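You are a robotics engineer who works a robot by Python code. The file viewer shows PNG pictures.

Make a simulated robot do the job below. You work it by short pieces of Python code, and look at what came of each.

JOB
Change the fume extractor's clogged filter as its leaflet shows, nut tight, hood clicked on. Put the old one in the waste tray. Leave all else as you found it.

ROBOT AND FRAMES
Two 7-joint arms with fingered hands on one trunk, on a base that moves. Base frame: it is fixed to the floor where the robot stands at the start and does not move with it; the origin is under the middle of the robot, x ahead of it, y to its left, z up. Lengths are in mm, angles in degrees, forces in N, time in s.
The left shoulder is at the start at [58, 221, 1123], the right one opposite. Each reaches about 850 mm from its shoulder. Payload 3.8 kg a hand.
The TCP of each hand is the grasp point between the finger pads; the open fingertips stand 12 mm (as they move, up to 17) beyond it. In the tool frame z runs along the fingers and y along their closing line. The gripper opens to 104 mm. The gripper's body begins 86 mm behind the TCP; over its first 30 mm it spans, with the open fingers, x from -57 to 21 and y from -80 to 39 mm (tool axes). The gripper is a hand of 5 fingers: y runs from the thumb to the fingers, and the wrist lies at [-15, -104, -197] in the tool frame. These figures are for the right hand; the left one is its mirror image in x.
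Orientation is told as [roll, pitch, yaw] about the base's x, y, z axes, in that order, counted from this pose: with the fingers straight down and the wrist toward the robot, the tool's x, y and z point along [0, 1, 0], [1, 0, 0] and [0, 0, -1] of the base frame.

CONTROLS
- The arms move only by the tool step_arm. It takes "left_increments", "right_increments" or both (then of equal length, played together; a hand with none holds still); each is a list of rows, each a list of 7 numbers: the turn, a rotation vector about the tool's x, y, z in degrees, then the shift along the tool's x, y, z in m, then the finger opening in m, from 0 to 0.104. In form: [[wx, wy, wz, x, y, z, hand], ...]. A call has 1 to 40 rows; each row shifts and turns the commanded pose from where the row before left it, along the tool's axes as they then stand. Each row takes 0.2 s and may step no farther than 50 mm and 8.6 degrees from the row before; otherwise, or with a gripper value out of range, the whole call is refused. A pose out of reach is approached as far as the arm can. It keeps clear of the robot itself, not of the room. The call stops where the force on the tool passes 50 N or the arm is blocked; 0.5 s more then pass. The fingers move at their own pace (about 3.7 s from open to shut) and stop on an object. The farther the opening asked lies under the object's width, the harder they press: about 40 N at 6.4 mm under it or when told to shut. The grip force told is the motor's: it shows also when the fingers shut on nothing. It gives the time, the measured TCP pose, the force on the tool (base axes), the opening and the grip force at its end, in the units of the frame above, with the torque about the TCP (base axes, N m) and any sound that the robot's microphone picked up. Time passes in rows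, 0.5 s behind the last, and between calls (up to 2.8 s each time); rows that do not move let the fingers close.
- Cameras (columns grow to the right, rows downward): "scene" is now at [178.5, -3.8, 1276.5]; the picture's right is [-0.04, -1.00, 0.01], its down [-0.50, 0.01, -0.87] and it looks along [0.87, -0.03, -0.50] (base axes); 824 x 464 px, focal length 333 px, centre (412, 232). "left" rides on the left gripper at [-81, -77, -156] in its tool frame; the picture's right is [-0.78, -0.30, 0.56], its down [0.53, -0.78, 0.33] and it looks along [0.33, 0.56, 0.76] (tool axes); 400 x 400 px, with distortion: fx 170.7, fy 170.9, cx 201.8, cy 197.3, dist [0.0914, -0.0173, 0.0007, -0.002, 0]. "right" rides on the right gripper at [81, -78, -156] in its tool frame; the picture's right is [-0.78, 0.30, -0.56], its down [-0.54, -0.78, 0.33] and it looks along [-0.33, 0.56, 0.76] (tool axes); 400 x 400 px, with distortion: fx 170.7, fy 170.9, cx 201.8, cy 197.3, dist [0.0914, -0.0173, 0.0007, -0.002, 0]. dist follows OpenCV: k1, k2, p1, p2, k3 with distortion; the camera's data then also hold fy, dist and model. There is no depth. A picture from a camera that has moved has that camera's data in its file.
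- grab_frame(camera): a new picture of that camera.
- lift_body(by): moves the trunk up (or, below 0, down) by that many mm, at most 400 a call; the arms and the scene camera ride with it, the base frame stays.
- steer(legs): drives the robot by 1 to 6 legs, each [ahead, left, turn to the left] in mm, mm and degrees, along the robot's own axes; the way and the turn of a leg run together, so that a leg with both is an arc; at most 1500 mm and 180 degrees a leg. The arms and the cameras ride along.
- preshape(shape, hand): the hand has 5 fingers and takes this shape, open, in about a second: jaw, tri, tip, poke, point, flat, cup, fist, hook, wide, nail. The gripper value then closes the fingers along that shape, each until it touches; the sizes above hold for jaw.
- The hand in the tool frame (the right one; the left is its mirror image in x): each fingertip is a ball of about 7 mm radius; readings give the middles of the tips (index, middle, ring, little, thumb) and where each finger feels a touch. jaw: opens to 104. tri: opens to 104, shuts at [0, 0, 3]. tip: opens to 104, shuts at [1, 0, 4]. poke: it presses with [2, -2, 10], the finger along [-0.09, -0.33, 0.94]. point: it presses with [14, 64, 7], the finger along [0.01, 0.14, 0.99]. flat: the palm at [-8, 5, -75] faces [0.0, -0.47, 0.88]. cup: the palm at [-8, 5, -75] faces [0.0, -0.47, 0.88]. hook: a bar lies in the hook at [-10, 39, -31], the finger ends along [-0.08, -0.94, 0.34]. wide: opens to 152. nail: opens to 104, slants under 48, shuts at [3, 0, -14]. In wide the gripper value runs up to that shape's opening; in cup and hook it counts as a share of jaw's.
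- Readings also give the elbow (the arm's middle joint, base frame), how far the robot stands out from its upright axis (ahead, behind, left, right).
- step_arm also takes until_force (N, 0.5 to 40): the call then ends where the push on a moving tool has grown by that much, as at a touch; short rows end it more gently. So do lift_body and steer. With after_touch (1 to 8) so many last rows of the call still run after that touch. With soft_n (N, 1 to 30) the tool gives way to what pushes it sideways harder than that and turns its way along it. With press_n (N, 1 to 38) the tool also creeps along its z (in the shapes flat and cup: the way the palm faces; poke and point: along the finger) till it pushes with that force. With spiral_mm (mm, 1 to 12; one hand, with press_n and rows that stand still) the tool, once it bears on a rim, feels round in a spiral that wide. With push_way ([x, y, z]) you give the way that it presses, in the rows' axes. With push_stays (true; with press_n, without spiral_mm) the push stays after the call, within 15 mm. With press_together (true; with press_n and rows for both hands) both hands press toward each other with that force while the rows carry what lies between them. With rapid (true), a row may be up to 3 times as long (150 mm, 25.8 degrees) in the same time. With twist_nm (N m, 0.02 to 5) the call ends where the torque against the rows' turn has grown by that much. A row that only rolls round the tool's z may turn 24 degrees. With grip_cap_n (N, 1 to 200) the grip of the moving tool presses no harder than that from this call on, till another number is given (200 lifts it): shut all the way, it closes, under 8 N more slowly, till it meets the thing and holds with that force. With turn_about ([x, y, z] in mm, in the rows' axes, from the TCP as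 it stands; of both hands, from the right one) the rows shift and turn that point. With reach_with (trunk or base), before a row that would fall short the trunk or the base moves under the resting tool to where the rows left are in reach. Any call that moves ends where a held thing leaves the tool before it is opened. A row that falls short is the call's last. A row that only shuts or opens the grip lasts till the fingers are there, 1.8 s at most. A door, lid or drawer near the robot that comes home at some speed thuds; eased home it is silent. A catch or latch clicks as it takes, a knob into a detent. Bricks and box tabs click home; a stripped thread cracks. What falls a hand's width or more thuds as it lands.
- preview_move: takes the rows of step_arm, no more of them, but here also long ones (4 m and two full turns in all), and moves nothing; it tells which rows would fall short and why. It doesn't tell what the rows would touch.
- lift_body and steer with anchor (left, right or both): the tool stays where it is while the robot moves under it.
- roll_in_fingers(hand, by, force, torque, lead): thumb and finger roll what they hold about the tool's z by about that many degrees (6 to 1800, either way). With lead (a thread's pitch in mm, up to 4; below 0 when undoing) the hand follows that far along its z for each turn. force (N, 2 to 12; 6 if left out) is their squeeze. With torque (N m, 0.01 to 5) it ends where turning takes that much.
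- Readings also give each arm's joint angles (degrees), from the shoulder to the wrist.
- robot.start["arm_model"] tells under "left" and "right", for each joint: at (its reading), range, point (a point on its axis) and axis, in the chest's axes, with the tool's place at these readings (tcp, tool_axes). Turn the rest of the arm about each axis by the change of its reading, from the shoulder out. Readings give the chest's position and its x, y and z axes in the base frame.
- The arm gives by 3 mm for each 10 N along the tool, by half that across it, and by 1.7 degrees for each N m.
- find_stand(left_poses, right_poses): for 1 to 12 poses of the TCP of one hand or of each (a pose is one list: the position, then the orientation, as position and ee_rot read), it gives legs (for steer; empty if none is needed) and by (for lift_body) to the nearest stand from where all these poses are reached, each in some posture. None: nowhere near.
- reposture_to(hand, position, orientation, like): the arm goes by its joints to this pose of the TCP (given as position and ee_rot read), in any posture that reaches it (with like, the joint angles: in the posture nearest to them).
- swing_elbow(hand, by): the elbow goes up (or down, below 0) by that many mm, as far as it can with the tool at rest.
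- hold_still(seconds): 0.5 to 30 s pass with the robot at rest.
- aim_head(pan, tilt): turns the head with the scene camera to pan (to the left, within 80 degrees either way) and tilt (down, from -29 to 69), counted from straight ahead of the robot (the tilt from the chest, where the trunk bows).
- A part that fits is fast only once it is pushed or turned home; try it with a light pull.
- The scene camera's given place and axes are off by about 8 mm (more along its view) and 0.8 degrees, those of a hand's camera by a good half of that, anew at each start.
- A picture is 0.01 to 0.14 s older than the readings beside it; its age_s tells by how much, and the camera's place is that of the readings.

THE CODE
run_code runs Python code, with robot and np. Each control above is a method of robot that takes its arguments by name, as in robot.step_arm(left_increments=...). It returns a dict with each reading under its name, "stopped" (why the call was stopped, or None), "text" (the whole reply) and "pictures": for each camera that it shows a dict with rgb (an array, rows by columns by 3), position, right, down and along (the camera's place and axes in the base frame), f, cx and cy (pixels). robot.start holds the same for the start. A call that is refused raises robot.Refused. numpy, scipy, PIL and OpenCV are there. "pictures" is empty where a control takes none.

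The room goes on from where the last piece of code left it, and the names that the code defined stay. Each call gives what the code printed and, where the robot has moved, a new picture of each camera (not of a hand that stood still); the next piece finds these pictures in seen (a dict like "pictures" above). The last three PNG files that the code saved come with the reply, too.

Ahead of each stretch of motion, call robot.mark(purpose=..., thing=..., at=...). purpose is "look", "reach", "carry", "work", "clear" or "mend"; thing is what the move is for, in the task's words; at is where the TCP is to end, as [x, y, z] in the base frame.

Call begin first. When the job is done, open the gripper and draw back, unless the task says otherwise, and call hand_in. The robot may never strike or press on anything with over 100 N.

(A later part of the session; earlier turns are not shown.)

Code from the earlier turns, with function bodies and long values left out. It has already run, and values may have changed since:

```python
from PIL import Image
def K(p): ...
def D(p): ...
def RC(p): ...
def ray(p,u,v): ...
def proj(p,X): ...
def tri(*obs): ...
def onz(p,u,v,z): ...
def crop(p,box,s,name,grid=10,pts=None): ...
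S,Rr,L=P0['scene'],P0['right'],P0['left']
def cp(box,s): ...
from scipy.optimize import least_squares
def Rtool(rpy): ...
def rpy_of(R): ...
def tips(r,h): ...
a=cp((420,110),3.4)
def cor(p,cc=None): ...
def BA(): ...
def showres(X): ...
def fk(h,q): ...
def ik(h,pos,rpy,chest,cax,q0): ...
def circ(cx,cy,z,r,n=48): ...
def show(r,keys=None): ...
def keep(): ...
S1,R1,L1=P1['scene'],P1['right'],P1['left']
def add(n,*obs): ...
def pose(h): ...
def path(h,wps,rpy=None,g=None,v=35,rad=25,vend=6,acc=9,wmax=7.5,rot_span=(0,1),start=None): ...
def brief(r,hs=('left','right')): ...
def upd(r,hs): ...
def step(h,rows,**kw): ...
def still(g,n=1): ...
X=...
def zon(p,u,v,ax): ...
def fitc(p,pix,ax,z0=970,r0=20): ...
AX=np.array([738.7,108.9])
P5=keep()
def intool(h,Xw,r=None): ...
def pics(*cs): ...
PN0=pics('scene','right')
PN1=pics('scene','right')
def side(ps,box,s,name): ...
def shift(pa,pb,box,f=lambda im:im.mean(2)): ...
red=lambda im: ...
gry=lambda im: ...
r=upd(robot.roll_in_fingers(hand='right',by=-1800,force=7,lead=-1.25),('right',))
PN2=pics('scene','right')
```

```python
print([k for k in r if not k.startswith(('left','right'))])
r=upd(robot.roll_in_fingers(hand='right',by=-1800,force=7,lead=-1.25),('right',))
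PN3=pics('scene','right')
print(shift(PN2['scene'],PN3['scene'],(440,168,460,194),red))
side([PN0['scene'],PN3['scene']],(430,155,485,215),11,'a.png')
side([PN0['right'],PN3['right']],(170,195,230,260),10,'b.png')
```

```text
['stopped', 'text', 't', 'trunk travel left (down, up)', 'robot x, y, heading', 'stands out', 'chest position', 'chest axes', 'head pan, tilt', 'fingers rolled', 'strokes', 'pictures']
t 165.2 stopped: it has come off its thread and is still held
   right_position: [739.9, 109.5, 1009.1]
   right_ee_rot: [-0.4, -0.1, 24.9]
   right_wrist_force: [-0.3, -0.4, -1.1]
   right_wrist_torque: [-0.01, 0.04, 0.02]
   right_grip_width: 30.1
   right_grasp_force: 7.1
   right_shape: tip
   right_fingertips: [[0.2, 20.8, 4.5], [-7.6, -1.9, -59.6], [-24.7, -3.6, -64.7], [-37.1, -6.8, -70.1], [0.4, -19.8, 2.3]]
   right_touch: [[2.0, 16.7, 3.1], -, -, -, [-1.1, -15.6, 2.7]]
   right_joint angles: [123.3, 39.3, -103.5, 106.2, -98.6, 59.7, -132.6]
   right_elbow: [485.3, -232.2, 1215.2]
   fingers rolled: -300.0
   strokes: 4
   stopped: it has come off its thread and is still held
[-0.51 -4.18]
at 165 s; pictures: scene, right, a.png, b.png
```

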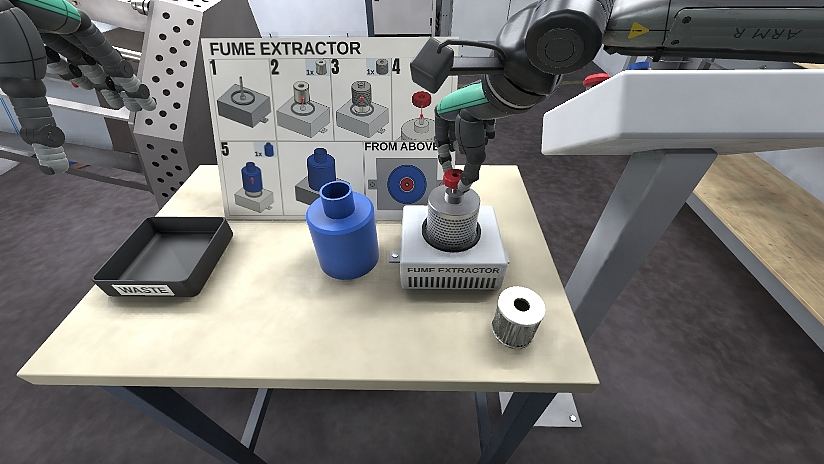

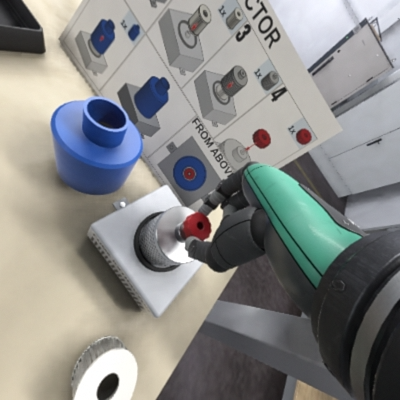

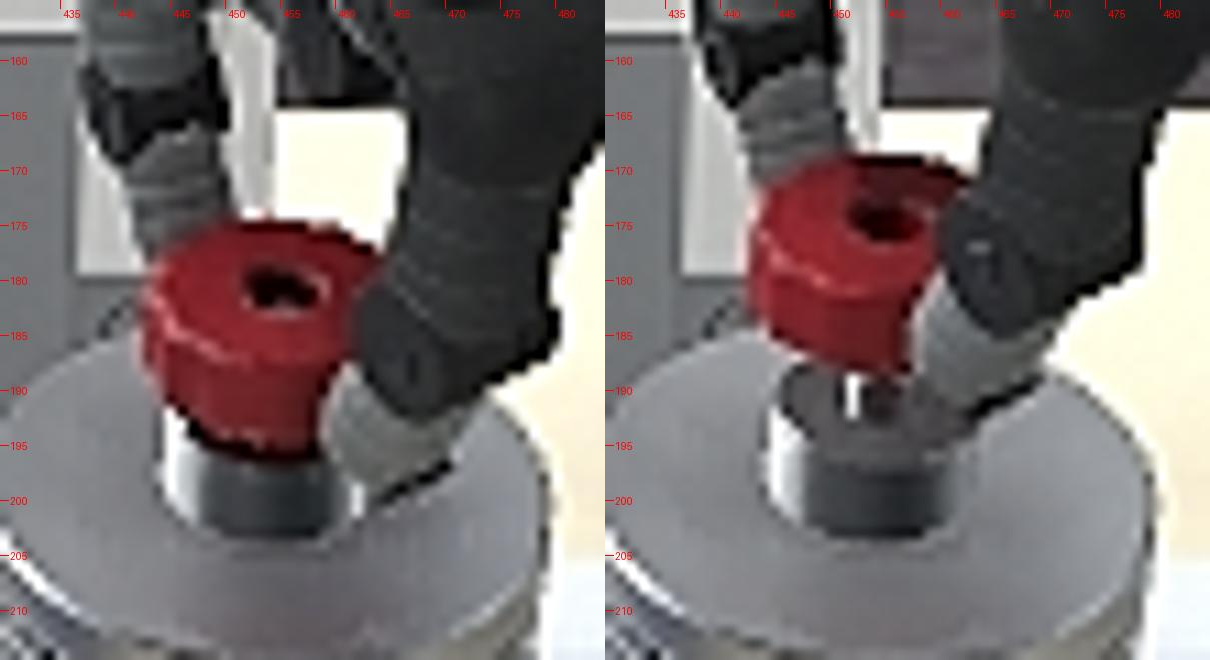

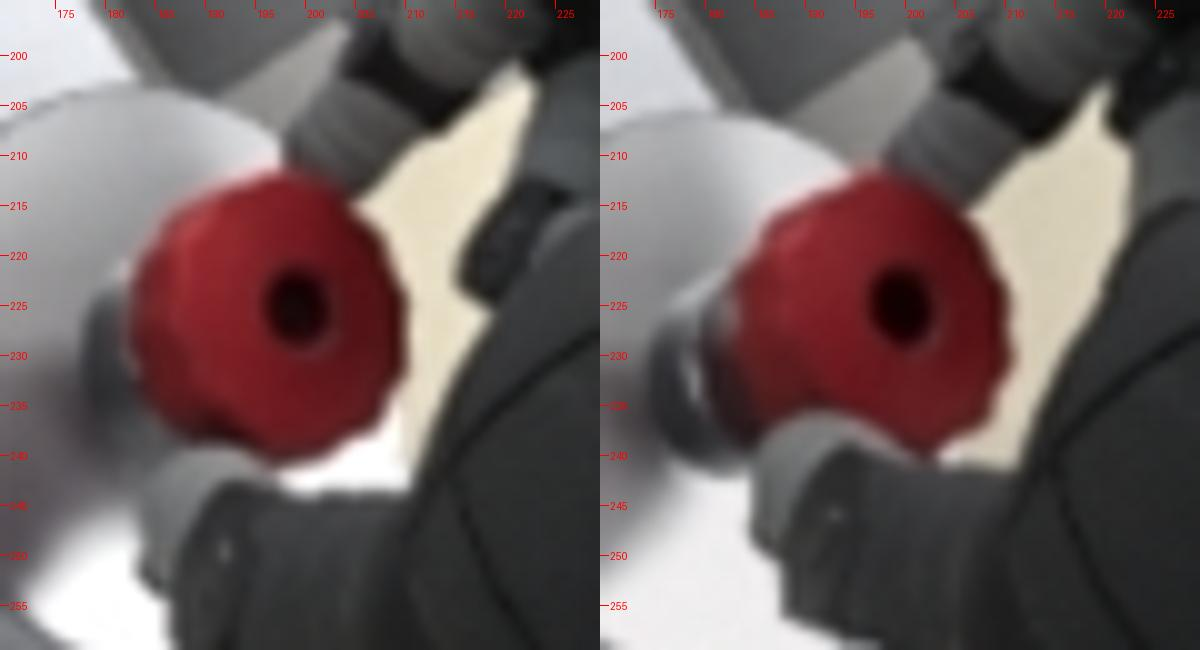

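```python
NUT1=pose('right')
print('stand corner',tri((cor(S),*a(105,82)),(cor(S1),617,71)))
robot.mark(purpose="carry",thing="nut",at=[620,-180,1050])
p=NUT1[0]
rows=path('right',[[p[0],p[1],1050],[660,-20,1050],[620,-180,1050]],[0,0,0],g=0,v=30,rad=[18,60],vend=4,rot_span=(.15,1))
pv=robot.preview_move(right_increments=rows)['text'];print(pv)
if 'every row is in reach' in pv:
    r=step('right',rows,grip_cap_n=8)
    if not r['stopped']:
        robot.mark(purpose="reach",thing="filter cage",at=[738,109,964])
        upd(robot.preshape(shape='tri',hand='left'),())
        rows=path('left',[[*AX,1085],[*AX,1015]],[0,0,-35],g=96,v=36,rad=35,rot_span=(0,.85))
        pv=robot.preview_move(left_increments=rows)['text'];print(pv)
        if 'every row is in reach' in pv: r=step('left',rows)
```

```text
stand corner (array([ 805.8,  -85.3, 1115.7]), [1.2, 1.2])
every row is in reach
right fingertips at the last pose, as now bent (base frame): [[641.0, -180.0, 1047.0], [618.0, -188.0, 1110.0], [616.0, -205.0, 1116.0], [614.0, -217.0, 1121.0], [600.0, -179.0, 1049.0]]
t 169.0 stopped: None
   right_position: [621.6, -179.3, 1050.8]
   right_ee_rot: [0.1, 0.0, 0.3]
   right_wrist_force: [0.2, 0.3, 0.0]
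   right_wrist_torque: [-0.03, 0.02, 0.0]
   right_grip_width: 26.2
   right_grasp_force: 8.3
   right_shape: tip
   right_fingertips: [[-1.1, 21.4, 3.9], [-7.6, -1.9, -59.6], [-24.7, -3.6, -64.7], [-37.1, -6.8, -70.1], [-0.5, -19.5, 3.4]]
   right_touch: [[0.7, 17.2, 4.1], -, -, -, [-0.9, -15.0, 2.8]]
   right_joint angles: [132.2, 95.3, -96.4, 130.7, -96.7, 81.4, -144.2]
   right_elbow: [261.1, -364.8, 1123.0]
   right joints allow a turn about the tool's z of: [320.0, -20.0]
t 169.9 stopped: None
every row is in reach
left fingertips at the last pose, as now bent (base frame): [[781.0, 69.0, 1012.0], [792.0, 83.0, 1011.0], [747.0, 134.0, 1068.0], [752.0, 144.0, 1072.0], [690.0, 143.0, 1013.0]]
t 173.7 stopped: None
   left_position: [737.6, 109.2, 1013.4]
   left_ee_rot: [-0.1, 0.2, -35.0]
   left_wrist_force: [-0.3, 0.1, 0.0]
   left_wrist_torque: [0.01, 0.01, -0.02]
   left_grip_width: 95.9
   left_grasp_force: 0.1
   left_shape: tri
   left_fingertips: [[-8.6, 54.7, 3.9], [9.1, 55.0, 4.0], [25.3, -6.8, -55.4], [35.5, -8.1, -61.6], [-0.2, -56.4, 3.4]]
   left_joint angles: [83.8, 18.7, -56.9, 96.4, 56.5, -87.1, 30.0]
   left_elbow: [531.8, 444.6, 1063.3]
   left joints allow a turn about the tool's z of: [100.0, -130.0]
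at 174 s; pictures: scene, right, left
```

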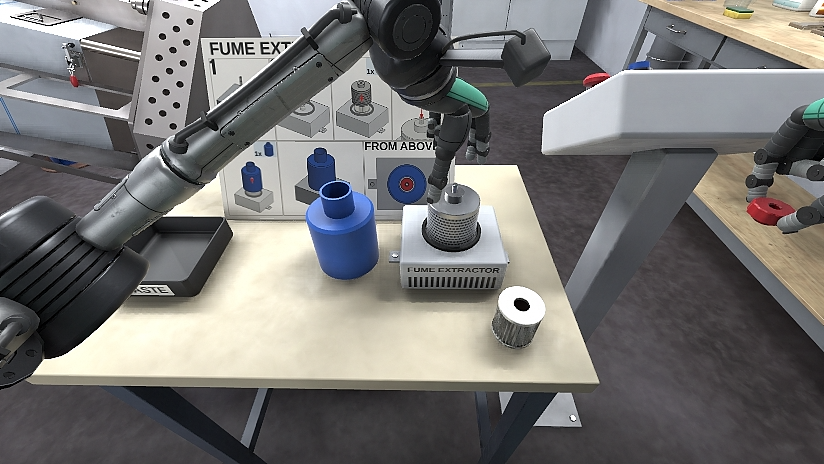

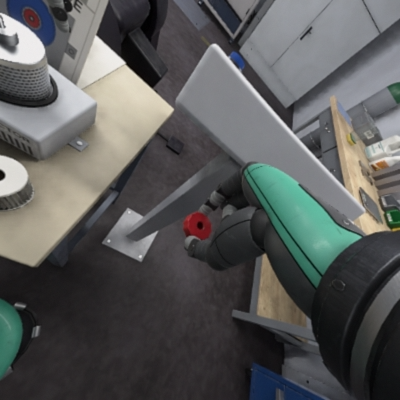

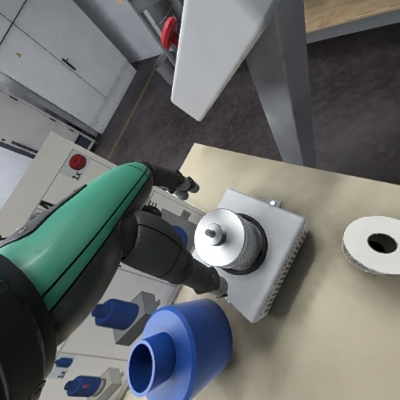

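```python
P6=keep(); r6=r
M=np.vstack([circ(*AX,990,13,24),circ(*AX,973.3,35.6),circ(*AX,916,43.8),[[*AX,1000]],tips(r,'left'),circ(*X['filterhole'],28.3),circ(*X['filterhole'],9.5,16),[X['screwR'],X['tableBR'],X['boxBR'],X['boxFR'],X['boxFL']]])
crop(P6['scene'],(410,125,510,260),8,'a.png',grid=5,pts=proj(cor(P6['scene']),M))
crop(P6['left'],(170,135,400,330),6,'b.png',pts=proj(cor(P6['left']),M))
side([PN3['right'],P6['right']],(170,195,230,260),10,'c.png')
```

```text
at 174 s; pictures: a.png, b.png, c.png
```

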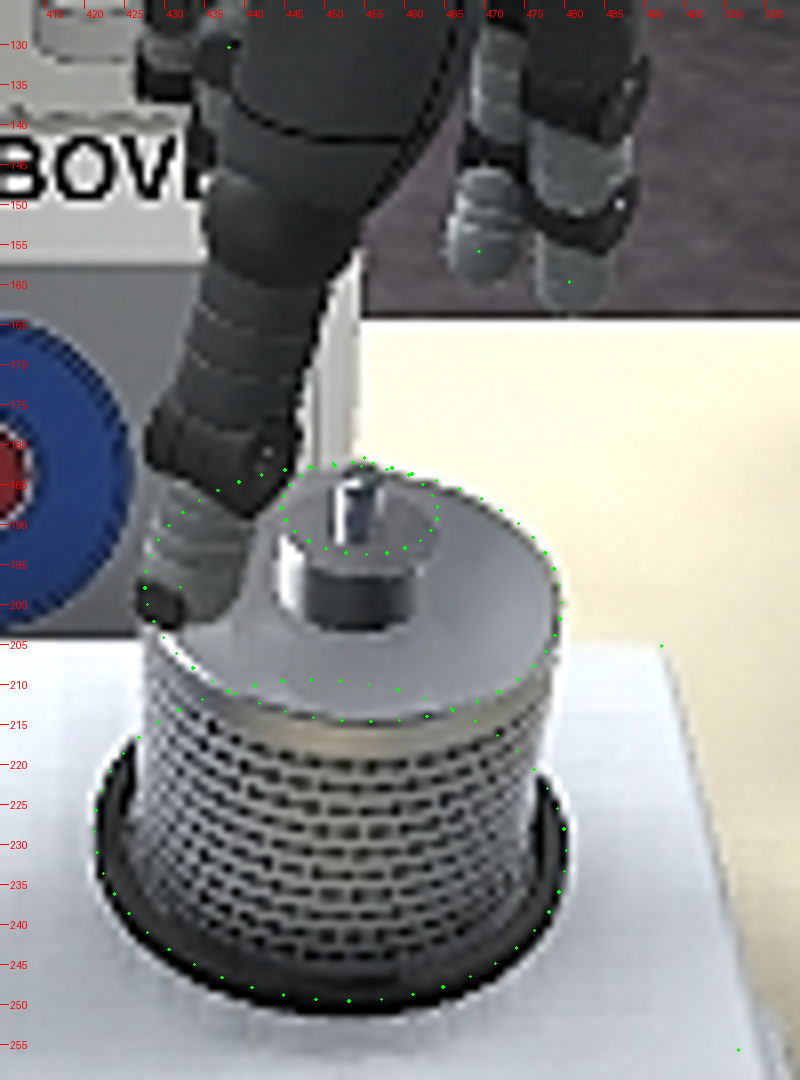

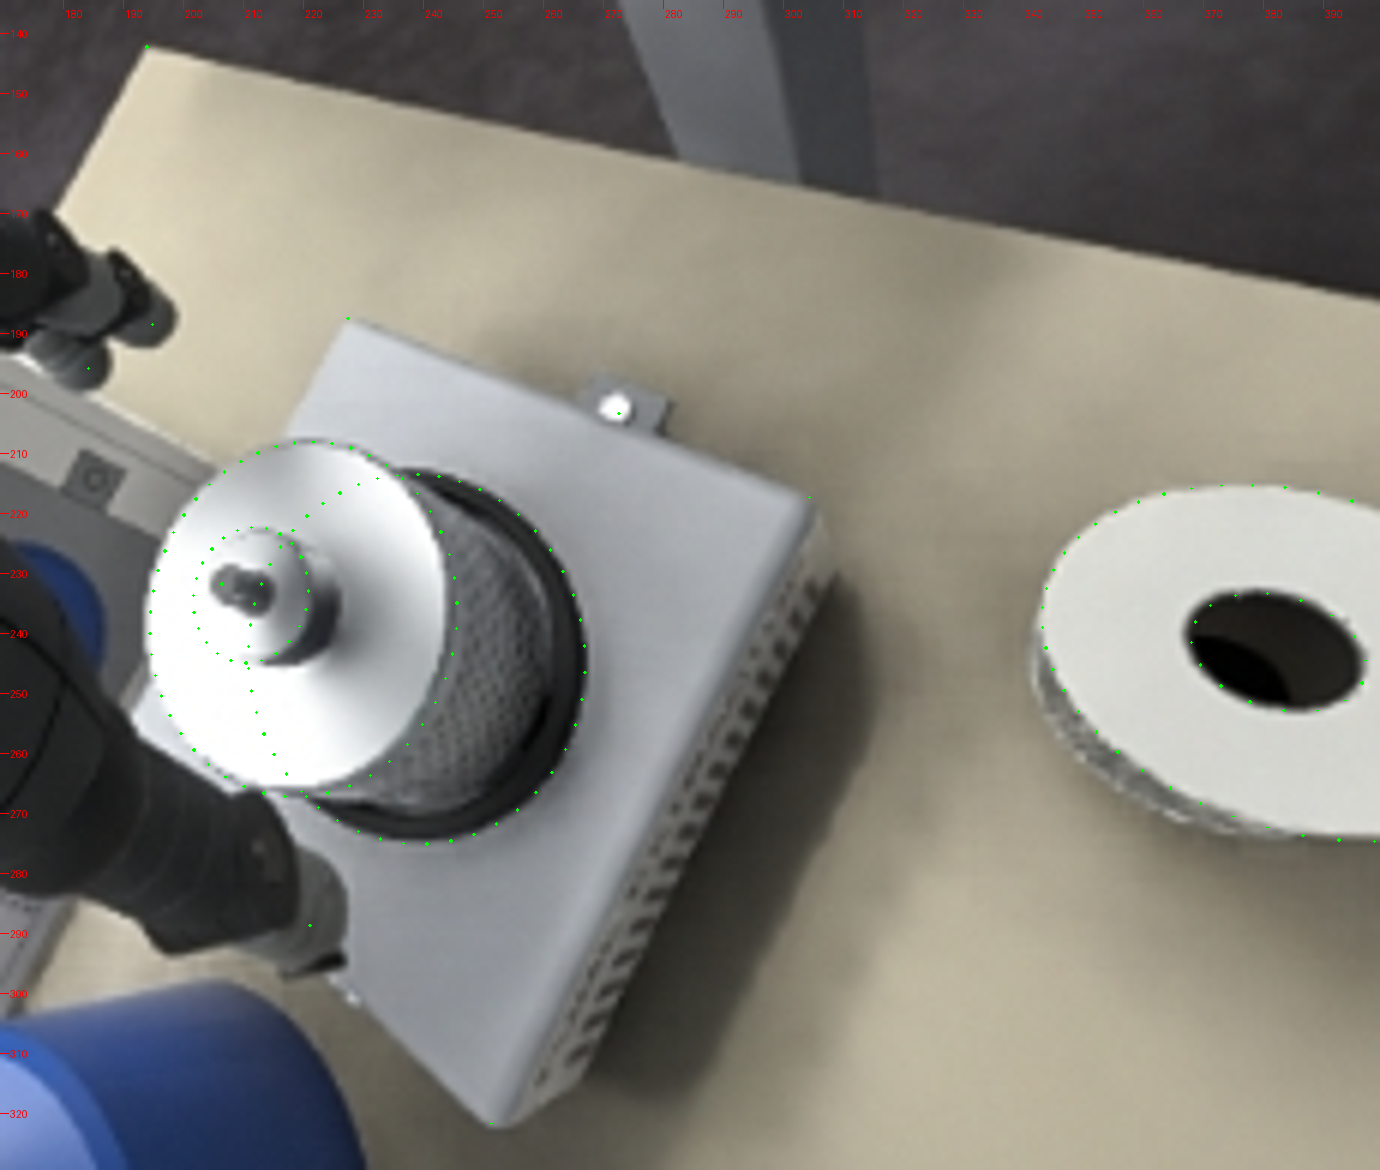

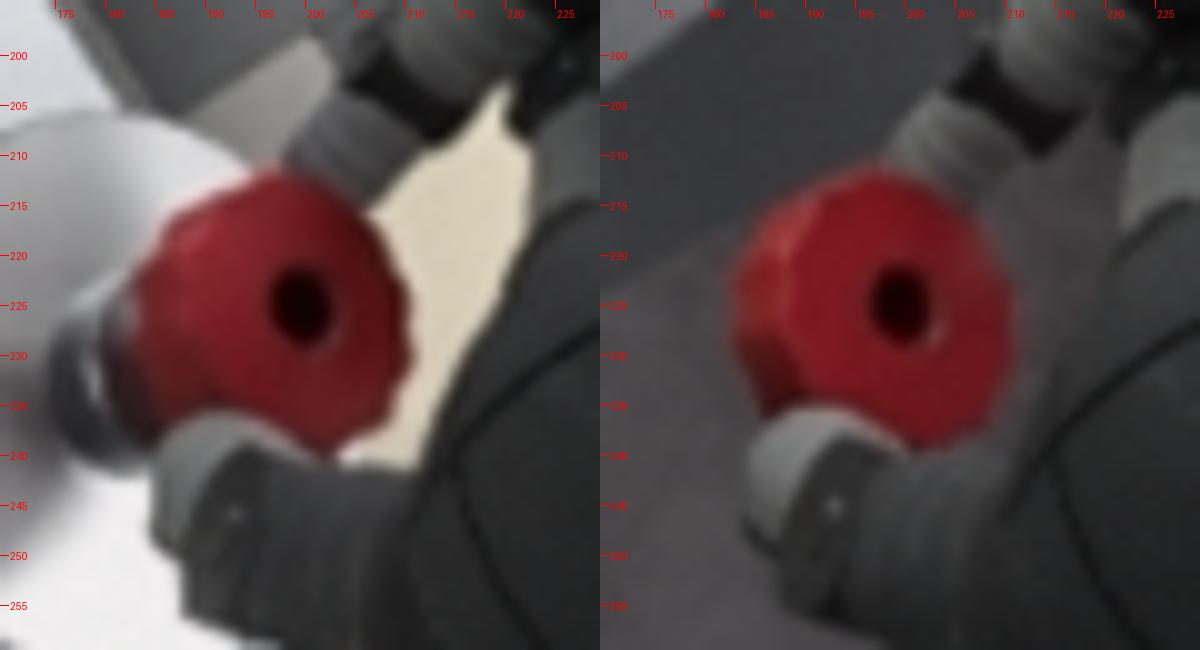

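```python
r=step('left',path('left',[[AX[0],AX[1]+.2,964]],[0,0,-35],g=84,v=14))
r=step('left',still(0),grip_cap_n=14)
CAGE_ON=pose('left'); PC0=pics('scene','left')
```

```text
t 174.9 stopped: None
   left_position: [741.2, 108.8, 966.6]
   left_ee_rot: [0.2, -0.2, -35.0]
   left_wrist_force: [0.6, -0.2, 0.6]
   left_wrist_torque: [-0.03, 0.02, 0.0]
   left_grip_width: 85.8
   left_grasp_force: 0.0
   left_shape: tri
   left_fingertips: [[-9.2, 49.1, 4.4], [9.1, 49.0, 3.8], [25.3, -6.8, -55.4], [35.5, -8.1, -61.6], [0.1, -50.6, 2.5]]
   left_joint angles: [78.6, 20.5, -59.4, 98.2, 52.3, -82.5, 30.2]
   left_elbow: [523.4, 452.9, 1034.0]
   left joints allow a turn about the tool's z of: [110.0, -130.0]
t 177.2 stopped: None
   left_position: [740.5, 107.8, 964.7]
   left_ee_rot: [0.2, -0.1, -35.0]
   left_wrist_force: [0.7, -0.3, -0.8]
   left_mean force: [0.21, -0.09, 0.13]
   left_wrist_torque: [0.05, 0.03, 0.0]
   left_grip_width: 65.4
   left_grasp_force: 14.1
   left_shape: tri
   left_fingertips: [[-8.2, 38.1, 4.4], [9.1, 37.4, 4.0], [25.9, -6.5, -64.1], [36.0, -6.8, -69.9], [0.0, -42.0, 2.8]]
   left_touch: [[-7.6, 33.0, 4.4], [7.8, 33.1, 4.3], -, -, [-1.0, -36.9, 3.4]]
   left_joint angles: [78.5, 20.5, -59.4, 98.3, 52.3, -82.5, 30.3]
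   left_elbow: [523.4, 452.9, 1034.0]
   left joints allow a turn about the tool's z of: [110.0, -130.0]
at 177 s; pictures: scene, left
```

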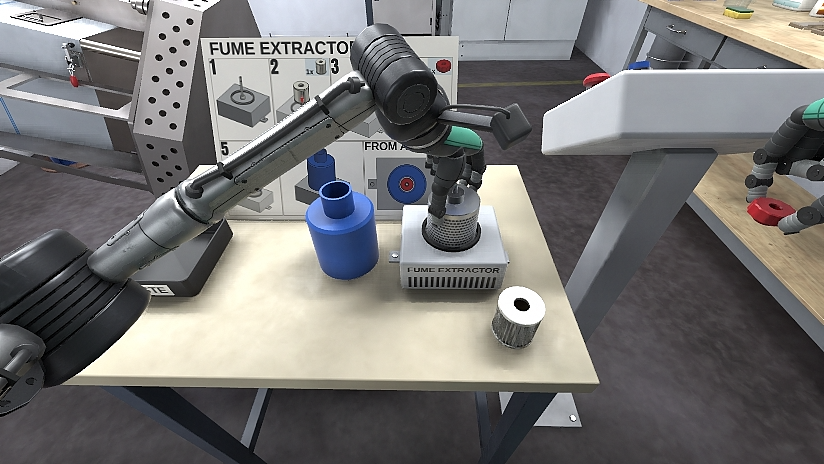

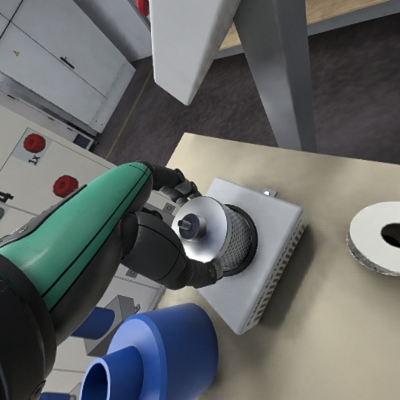

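```python
robot.mark(purpose="carry",thing="filter cage",at=[725,398,906])
p=CAGE_ON[0]
r=step('left',path('left',[[p[0],p[1],1068]],None,g=0,v=10,vend=4),until_force=10)
```

```text
t 181.7 stopped: None
   left_position: [739.2, 109.7, 1068.1]
   left_ee_rot: [0.2, -0.1, -35.0]
   left_wrist_force: [1.1, -0.6, -0.4]
   left_wrist_torque: [0.02, 0.02, -0.03]
   left_grip_width: 65.3
   left_grasp_force: 14.1
   left_shape: tri
   left_fingertips: [[-8.2, 38.1, 4.4], [9.1, 37.2, 4.0], [25.5, -5.3, -65.7], [37.5, -6.1, -71.1], [0.0, -42.0, 2.8]]
   left_touch: [[-8.2, 32.8, 4.8], [8.7, 32.9, 4.1], -, -, [-1.1, -36.7, 3.4]]
   left_joint angles: [89.0, 15.9, -53.1, 92.9, 59.0, -92.1, 28.6]
   left_elbow: [544.7, 429.9, 1086.9]
   left joints allow a turn about the tool's z of: [100.0, -120.0]
at 182 s; pictures: scene, left
```

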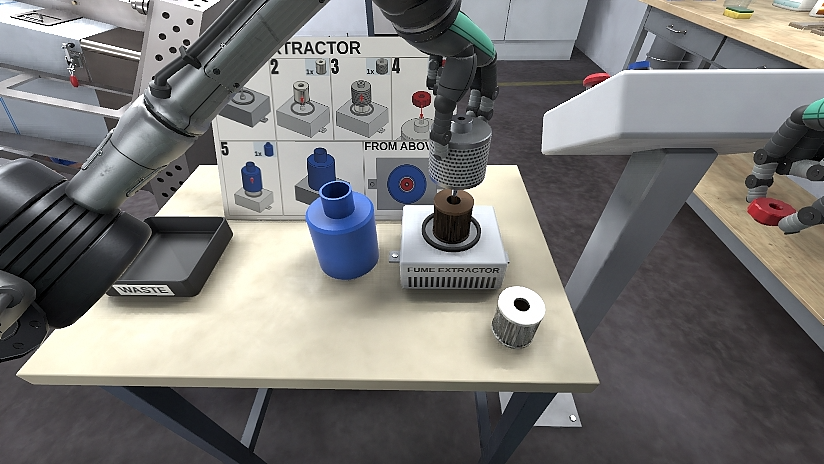

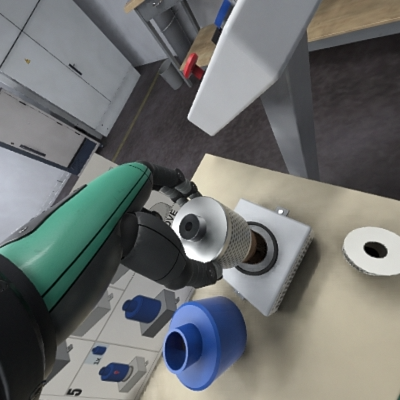

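```python
P7=keep()
crop(P7['scene'],(410,100,510,260),7,'a.png',grid=5,pts=proj(cor(P7['scene']),np.vstack([circ(*AX,1010.5,35),circ(*AX,968,28.3),circ(*AX,907,28.3)])))
zb=least_squares(lambda z:np.linalg.norm(onz(cor(P7['scene']),457,189,z[0])[:2]-AX)-35,[1010]).x[0];print('cage bottom',zb)
if zb>1003:
    p=pose('left')[0]
    rows=path('left',[[p[0],p[1]+30,1076],[725,398,1076],[725,398,916]],[0,0,-15],g=0,v=34,rad=[15,40],rot_span=(0,.7))
    pv=robot.preview_move(left_increments=rows)['text'];print(pv)
    if 'every row is in reach' in pv:
        r=step('left',rows)
        if not r['stopped']: r=step('left',[[0,0,0,0,0,0.002,0]]*9,until_force=2.5)
```

```text
cage bottom 1014.0285126652445
every row is in reach
left fingertips at the last pose, as now bent (base frame): [[760.0, 379.0, 912.0], [763.0, 396.0, 912.0], [727.0, 423.0, 982.0], [729.0, 435.0, 987.0], [685.0, 408.0, 913.0]]
t 185.5 stopped: None
   left_position: [725.6, 396.6, 917.5]
   left_ee_rot: [0.0, -0.1, -14.9]
   left_wrist_force: [0.6, -0.5, -2.0]
   left_wrist_torque: [0.01, 0.0, -0.05]
   left_grip_width: 65.3
   left_grasp_force: 13.9
   left_shape: tri
   left_fingertips: [[-8.2, 38.1, 4.4], [9.1, 37.2, 4.0], [25.5, -5.3, -65.7], [37.5, -6.1, -71.1], [0.0, -42.0, 2.8]]
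   left_touch: [[-8.2, 33.5, 4.1], [8.3, 33.4, 4.3], -, -, [-0.6, -37.0, 2.9]]
   left_joint angles: [54.2, 64.8, -39.8, 116.3, 60.4, -71.1, 27.5]
   left_elbow: [370.8, 629.2, 1041.1]
   left joints allow a turn about the tool's z of: [190.0, -150.0]
t 187.7 stopped: stopped in row 8 (left hand): the force on the tool changed by as much as was asked; the commanded pose now lies on the row's line, as far along as the tool got
   left_position: [725.9, 398.1, 904.2]
   left_ee_rot: [0.0, -0.1, -14.9]
   left_wrist_force: [0.3, 0.9, -0.3]
   left_wrist_torque: [0.05, 0.02, -0.01]
   left_grip_width: 65.2
   left_grasp_force: 14.0
   left_shape: tri
   left_fingertips: [[-8.2, 38.1, 4.4], [9.1, 37.2, 4.0], [25.5, -5.3, -65.7], [37.5, -6.1, -71.1], [0.0, -42.0, 2.8]]
   left_touch: [[-8.2, 32.9, 4.1], [8.1, 32.8, 4.0], -, -, [-1.0, -37.4, 3.3]]
   left_joint angles: [52.7, 64.8, -40.3, 116.2, 59.3, -69.5, 27.6]
   left_elbow: [371.0, 630.1, 1036.6]
   left joints allow a turn about the tool's z of: [190.0, -150.0]
   stopped in row 8 (left hand): the force on the tool changed by as much as was asked; the commanded pose now lies on the row's line, as far along as the tool got
at 188 s; pictures: scene, left, a.png
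```

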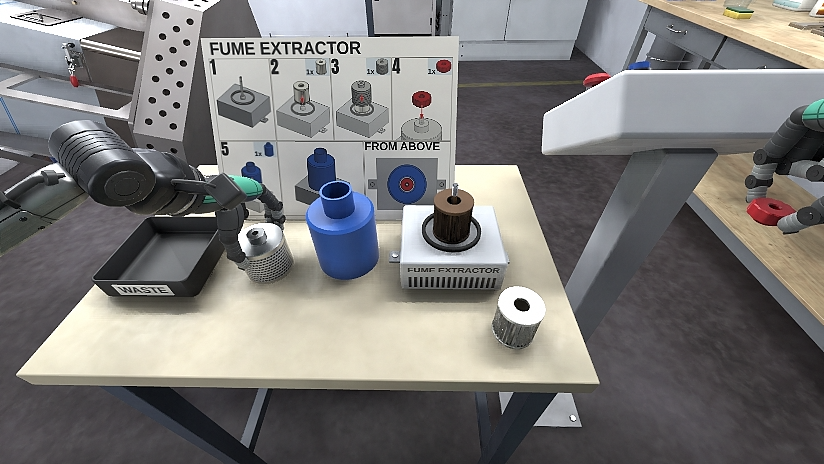

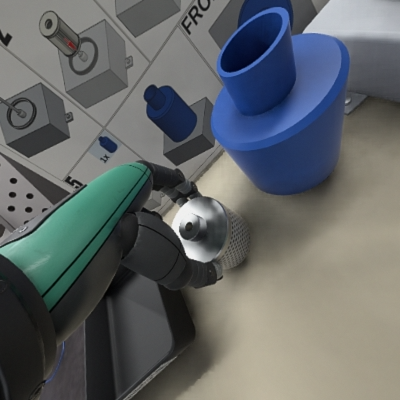

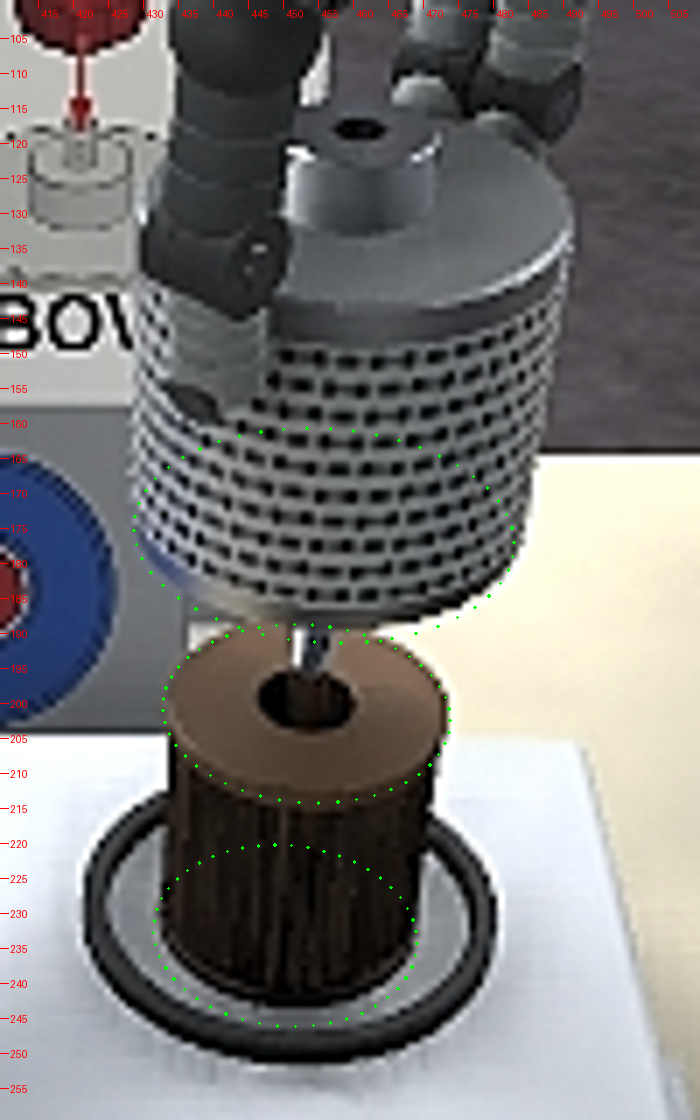

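```python
CAGE_T=pose('left'); PC1=keep()
robot.mark(purpose="clear",thing="filter cage",at=[726,398,960])
r=step('left',still(88))
robot.mark(purpose="reach",thing="old filter",at=[739,108,957])
rows=path('left',[[726,398,1040],[739.3,108.5,1040],[739.3,108.5,956]],[0,0,-35],g=88,v=34,rad=[35,30],rot_span=(.2,.8))
for row in rows[len(rows)//2:]: row[6]=0.076
r=step('left',rows)
```

```text
t 189.2 stopped: None
   left_position: [725.3, 398.2, 904.0]
   left_ee_rot: [0.0, -0.1, -14.9]
   left_wrist_force: [-0.1, -0.3, -0.4]
   left_mean force: [0.14, -0.1, -0.13]
   left_wrist_torque: [-0.04, 0.01, 0.0]
   left_grip_width: 88.6
   left_grasp_force: 0.0
   left_shape: tri
   left_fingertips: [[-9.0, 50.3, 4.5], [8.8, 50.3, 4.4], [24.4, -7.7, -56.5], [37.3, -8.0, -62.9], [0.4, -51.3, 2.9]]
   left_joint angles: [52.6, 65.0, -40.3, 116.3, 59.2, -69.4, 27.7]
   left_elbow: [366.3, 632.5, 1034.1]
   left joints allow a turn about the tool's z of: [190.0, -150.0]
t 193.4 stopped: None
   left_position: [737.8, 107.3, 956.2]
   left_ee_rot: [-0.1, -0.1, -35.1]
   left_wrist_force: [0.3, 0.5, 0.4]
   left_wrist_torque: [0.01, 0.04, -0.01]
   left_grip_width: 78.1
   left_grasp_force: 0.1
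   left_shape: tri
   left_fingertips: [[-9.1, 44.8, 3.4], [9.5, 45.1, 4.1], [22.9, -7.1, -55.9], [36.8, -8.1, -62.5], [-0.4, -45.7, 3.6]]
   left_joint angles: [76.8, 20.2, -59.2, 98.3, 51.3, -82.0, 29.9]
   left_elbow: [523.1, 452.9, 1027.4]
   left joints allow a turn about the tool's z of: [110.0, -130.0]
at 193 s; pictures: scene, left
```

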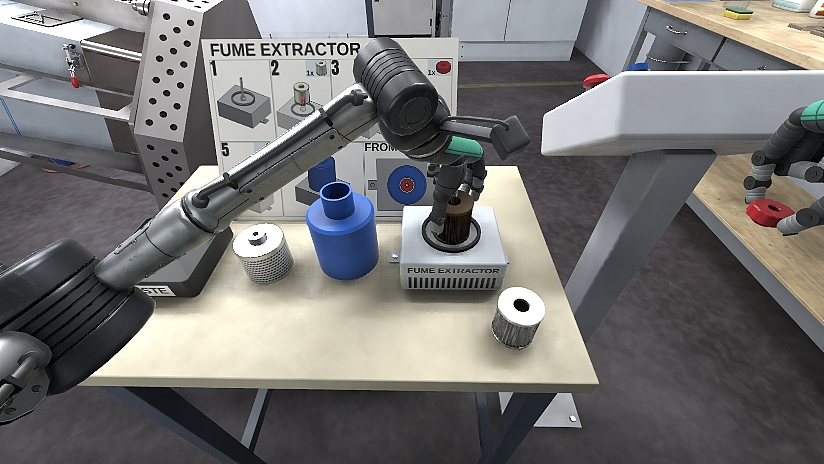

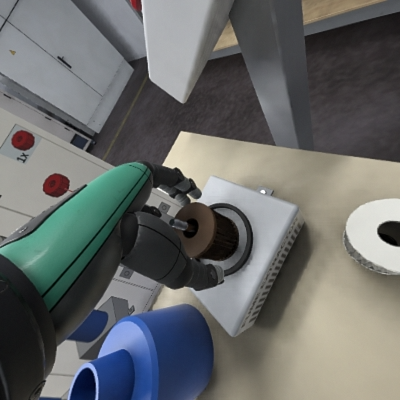

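```python
r=step('left',[[0,0,0,0.0016,0.0004,0,0]]+still(0),grip_cap_n=10)
OLD_ON=pose('left'); PO0=pics('scene','left')
if r['left_grasp_force']>5:
    robot.mark(purpose="carry",thing="old filter",at=[731,550,899])
    p=OLD_ON[0]
    r=step('left',path('left',[[p[0],p[1],1058]],None,g=0,v=10,vend=4),until_force=8)
```

```text
t 194.3 stopped: None
   left_position: [740.3, 107.7, 957.4]
   left_ee_rot: [0.0, 0.0, -35.0]
   left_wrist_force: [-0.4, -0.4, -0.2]
   left_wrist_torque: [0.0, -0.01, 0.02]
   left_grip_width: 62.9
   left_grasp_force: 0.1
   left_shape: tri
   left_fingertips: [[-8.8, 36.7, 3.9], [8.8, 34.9, 3.9], [22.9, -7.1, -55.9], [36.8, -8.1, -62.5], [-0.1, -39.9, 2.7]]
   left_joint angles: [76.9, 20.3, -59.1, 98.1, 51.4, -82.0, 29.6]
   left_elbow: [521.1, 451.1, 1029.9]
   left joints allow a turn about the tool's z of: [110.0, -130.0]
at 195 s; pictures: scene, left
```

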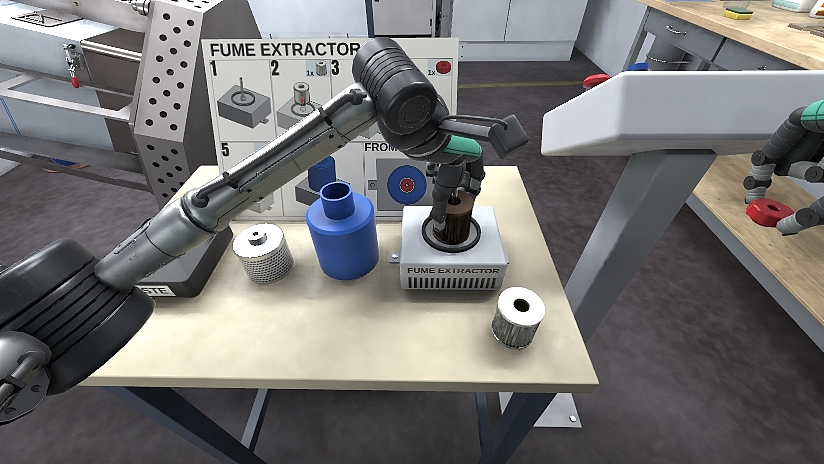

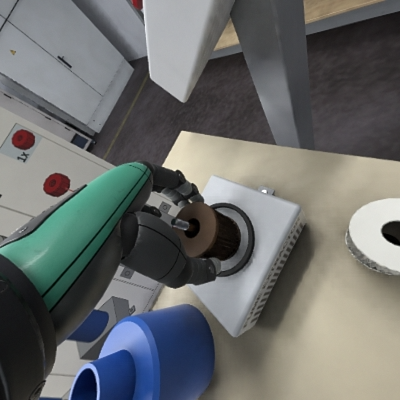

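```python
r=step('left',still(0,2),grip_cap_n=10)
OLD_ON=pose('left'); PO0=pics('scene','left')
if r['left_grasp_force']>5:
    robot.mark(purpose="carry",thing="old filter",at=[731,550,899])
    p=OLD_ON[0]
    r=step('left',path('left',[[p[0],p[1],1058]],None,g=0,v=10,vend=4),until_force=8)
```

```text
t 195.5 stopped: None
   left_position: [740.2, 108.0, 956.9]
   left_ee_rot: [0.0, 0.0, -35.2]
   left_wrist_force: [2.1, -0.4, 0.6]
   left_mean force: [0.73, -0.77, 0.04]
   left_wrist_torque: [-0.02, -0.06, 0.01]
   left_grip_width: 47.8
   left_grasp_force: 9.7
   left_shape: tri
   left_fingertips: [[-8.9, 29.2, 4.1], [8.4, 29.3, 4.6], [25.6, -6.5, -59.4], [36.2, -7.0, -66.3], [0.5, -35.7, 2.7]]
   left_touch: [[-7.5, 23.7, 4.2], [7.0, 25.4, 4.1], -, -, [-0.8, -28.7, 3.2]]
   left_joint angles: [76.8, 20.4, -59.0, 98.3, 51.3, -82.0, 29.7]
   left_elbow: [521.4, 454.1, 1027.9]
   left joints allow a turn about the tool's z of: [110.0, -130.0]
t 200.0 stopped: None
   left_position: [740.1, 107.1, 1058.6]
   left_ee_rot: [0.0, 0.0, -35.2]
   left_wrist_force: [0.6, 0.3, -0.3]
   left_wrist_torque: [-0.02, 0.0, 0.0]
   left_grip_width: 47.3
   left_grasp_force: 9.7
   left_shape: tri
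   left_fingertips: [[-7.4, 28.0, 4.4], [8.4, 29.3, 4.6], [25.0, -5.2, -65.6], [36.9, -5.9, -70.0], [0.5, -35.7, 2.7]]
   left_touch: [[-7.2, 24.1, 4.1], [7.1, 23.9, 3.8], -, -, [-1.1, -30.1, 3.0]]
   left_joint angles: [87.1, 15.8, -53.0, 93.2, 57.9, -91.5, 28.1]
   left_elbow: [539.1, 430.4, 1081.4]
   left joints allow a turn about the tool's z of: [100.0, -120.0]
at 200 s; pictures: scene, left
```

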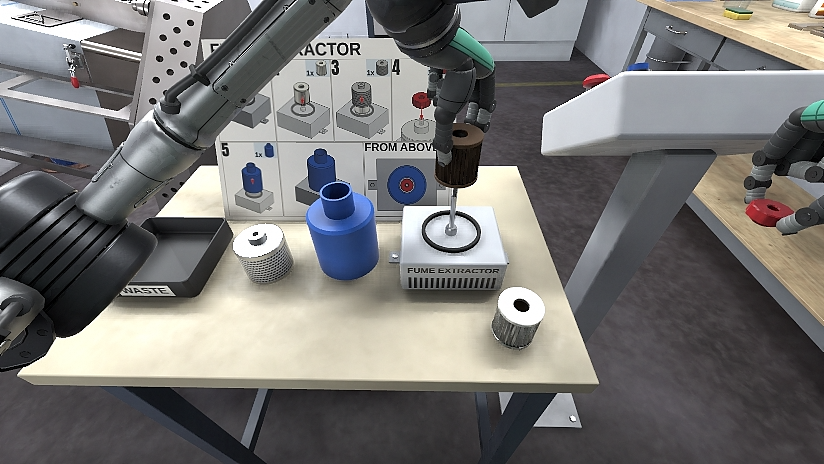

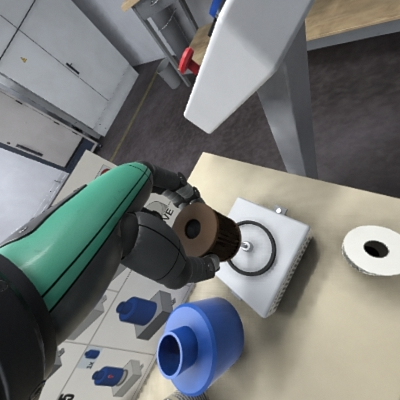

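```python
PO1=keep()
p=pose('left')[0]
rows=path('left',[[p[0],p[1]+30,1067],[733,550,1062],[733,550,911]],[0,0,0],g=0,v=36,rad=[15,70],rot_span=(0,.75))
pv=robot.preview_move(left_increments=rows)['text'];print(pv)
if 'every row is in reach' in pv:
    r=step('left',rows)
    if not r['stopped']: r=step('left',[[0,0,0,0,0,0.002,0]]*10,until_force=2.5)
```

```text
every row is in reach
left fingertips at the last pose, as now bent (base frame): [[760.0, 544.0, 906.0], [761.0, 560.0, 906.0], [727.0, 577.0, 975.0], [726.0, 589.0, 980.0], [697.0, 552.0, 907.0]]
t 204.7 stopped: None
   left_position: [731.8, 551.7, 909.7]
   left_ee_rot: [-0.2, 0.2, 0.1]
   left_wrist_force: [0.2, -0.7, -0.5]
   left_wrist_torque: [-0.01, 0.0, 0.01]
   left_grip_width: 47.2
   left_grasp_force: 10.0
   left_shape: tri
   left_fingertips: [[-7.4, 28.0, 4.4], [8.4, 29.3, 4.6], [25.0, -5.2, -65.6], [36.9, -5.9, -70.0], [0.5, -35.7, 2.7]]
   left_touch: [[-8.0, 24.5, 4.0], [6.9, 24.2, 3.9], -, -, [-1.2, -29.6, 2.9]]
   left_joint angles: [44.2, 80.3, -32.6, 106.2, 68.8, -60.4, 24.5]
   left_elbow: [311.8, 657.6, 1087.0]
   left joints allow a turn about the tool's z of: [160.0, -170.0]
t 206.5 stopped: stopped in row 7 (left hand): the force on the tool changed by as much as was asked; the commanded pose now lies on the row's line, as far along as the tool got
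   left_position: [732.1, 552.4, 900.9]
   left_ee_rot: [-0.3, 0.3, 0.1]
   left_wrist_force: [-1.0, -1.3, -0.3]
   left_wrist_torque: [-0.01, 0.02, 0.0]
   left_grip_width: 47.2
   left_grasp_force: 10.4
   left_shape: tri
   left_fingertips: [[-7.4, 28.0, 4.4], [8.6, 28.4, 4.1], [25.0, -5.2, -65.6], [36.9, -5.9, -70.0], [0.5, -35.7, 2.7]]
   left_touch: [[-7.8, 24.1, 4.3], [6.7, 23.3, 4.0], -, -, [-1.6, -30.6, 2.4]]
   left_joint angles: [43.3, 80.1, -33.1, 105.9, 68.1, -59.2, 24.7]
   left_elbow: [310.8, 657.8, 1083.7]
   left joints allow a turn about the tool's z of: [160.0, -170.0]
   stopped in row 7 (left hand): the force on the tool changed by as much as was asked; the commanded pose now lies on the row's line, as far along as the tool got
at 207 s; pictures: scene, left
```

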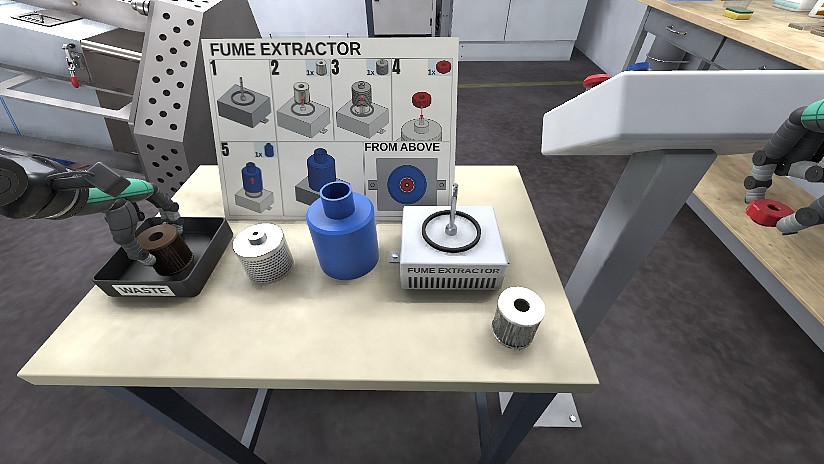

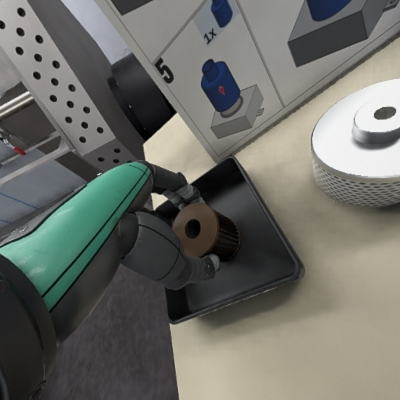

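```python
P8=keep()
robot.mark(purpose="clear",thing="old filter",at=[732,552,960])
r=step('left',still(72))
NF=X['filterhole'][:2]+np.array([.819,-.574])*2.3
robot.mark(purpose="reach",thing="new filter",at=[float(NF[0]),float(NF[1]),897])
rows=path('left',[[732,552,1005],[625,330,1010],[*NF,995],[*NF,940]],[0,0,-35],g=76,v=36,rad=[45,80,30],rot_span=(.15,.8))
pv=robot.preview_move(left_increments=rows+[[0,0,0,0,0,.044,.076]])['text'];print(len(rows),pv)
if 'every row is in reach' in pv:
    r=step('left',rows)
    P9=pics('scene','left')
    M=np.vstack([tips(r,'left'),circ(*X['filterhole'],28.3),circ(*X['filterhole'],9.5,16)])
    crop(P9['scene'],(460,230,590,360),7,'a.png',pts=proj(cor(P9['scene']),M))
    crop(P9['left'],(160,170,270,300),8,'b.png',pts=proj(cor(P9['left']),M))
crop(P8['scene'],(410,170,500,260),11,'c.png',grid=5,pts=proj(cor(P8['scene']),[[*AX,z] for z in range(910,1001,10)]))
```

```text
t 208.0 stopped: None
   left_position: [732.2, 552.3, 900.5]
   left_ee_rot: [-0.3, 0.3, 0.1]
   left_wrist_force: [-0.2, 0.2, 0.2]
   left_mean force: [-0.19, -0.11, -0.01]
   left_wrist_torque: [0.01, 0.02, 0.01]
   left_grip_width: 73.0
   left_grasp_force: 0.1
   left_shape: tri
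   left_fingertips: [[-9.0, 42.8, 3.5], [8.4, 42.9, 3.5], [24.7, -7.1, -57.2], [37.5, -8.3, -63.3], [0.2, -43.9, 2.9]]
   left_joint angles: [43.3, 80.0, -33.1, 105.9, 68.0, -59.1, 24.7]
   left_elbow: [310.8, 657.8, 1083.7]
   left joints allow a turn about the tool's z of: [160.0, -170.0]
23 every row is in reach
left fingertips at the last pose, as now bent (base frame): [[641.0, -1.0, 889.0], [650.0, 13.0, 889.0], [619.0, 55.0, 950.0], [625.0, 66.0, 956.0], [575.0, 56.0, 890.0]]
t 213.1 stopped: None
   left_position: [608.8, 29.6, 937.0]
   left_ee_rot: [0.2, -0.1, -34.9]
   left_wrist_force: [0.3, -0.2, 0.0]
   left_wrist_torque: [-0.01, -0.01, 0.0]
   left_grip_width: 76.4
   left_grasp_force: 0.1
   left_shape: tri
   left_fingertips: [[-8.3, 44.9, 4.2], [7.7, 46.0, 4.4], [25.2, -7.2, -54.4], [36.9, -7.7, -61.9], [0.8, -45.6, 2.3]]
   left_joint angles: [77.8, 13.2, -70.9, 114.2, 44.0, -89.9, 53.8]
   left_elbow: [530.1, 411.3, 1025.5]
   left joints allow a turn about the tool's z of: [180.0, -130.0]
at 213 s; pictures: scene, left, a.png, b.png, c.png
```

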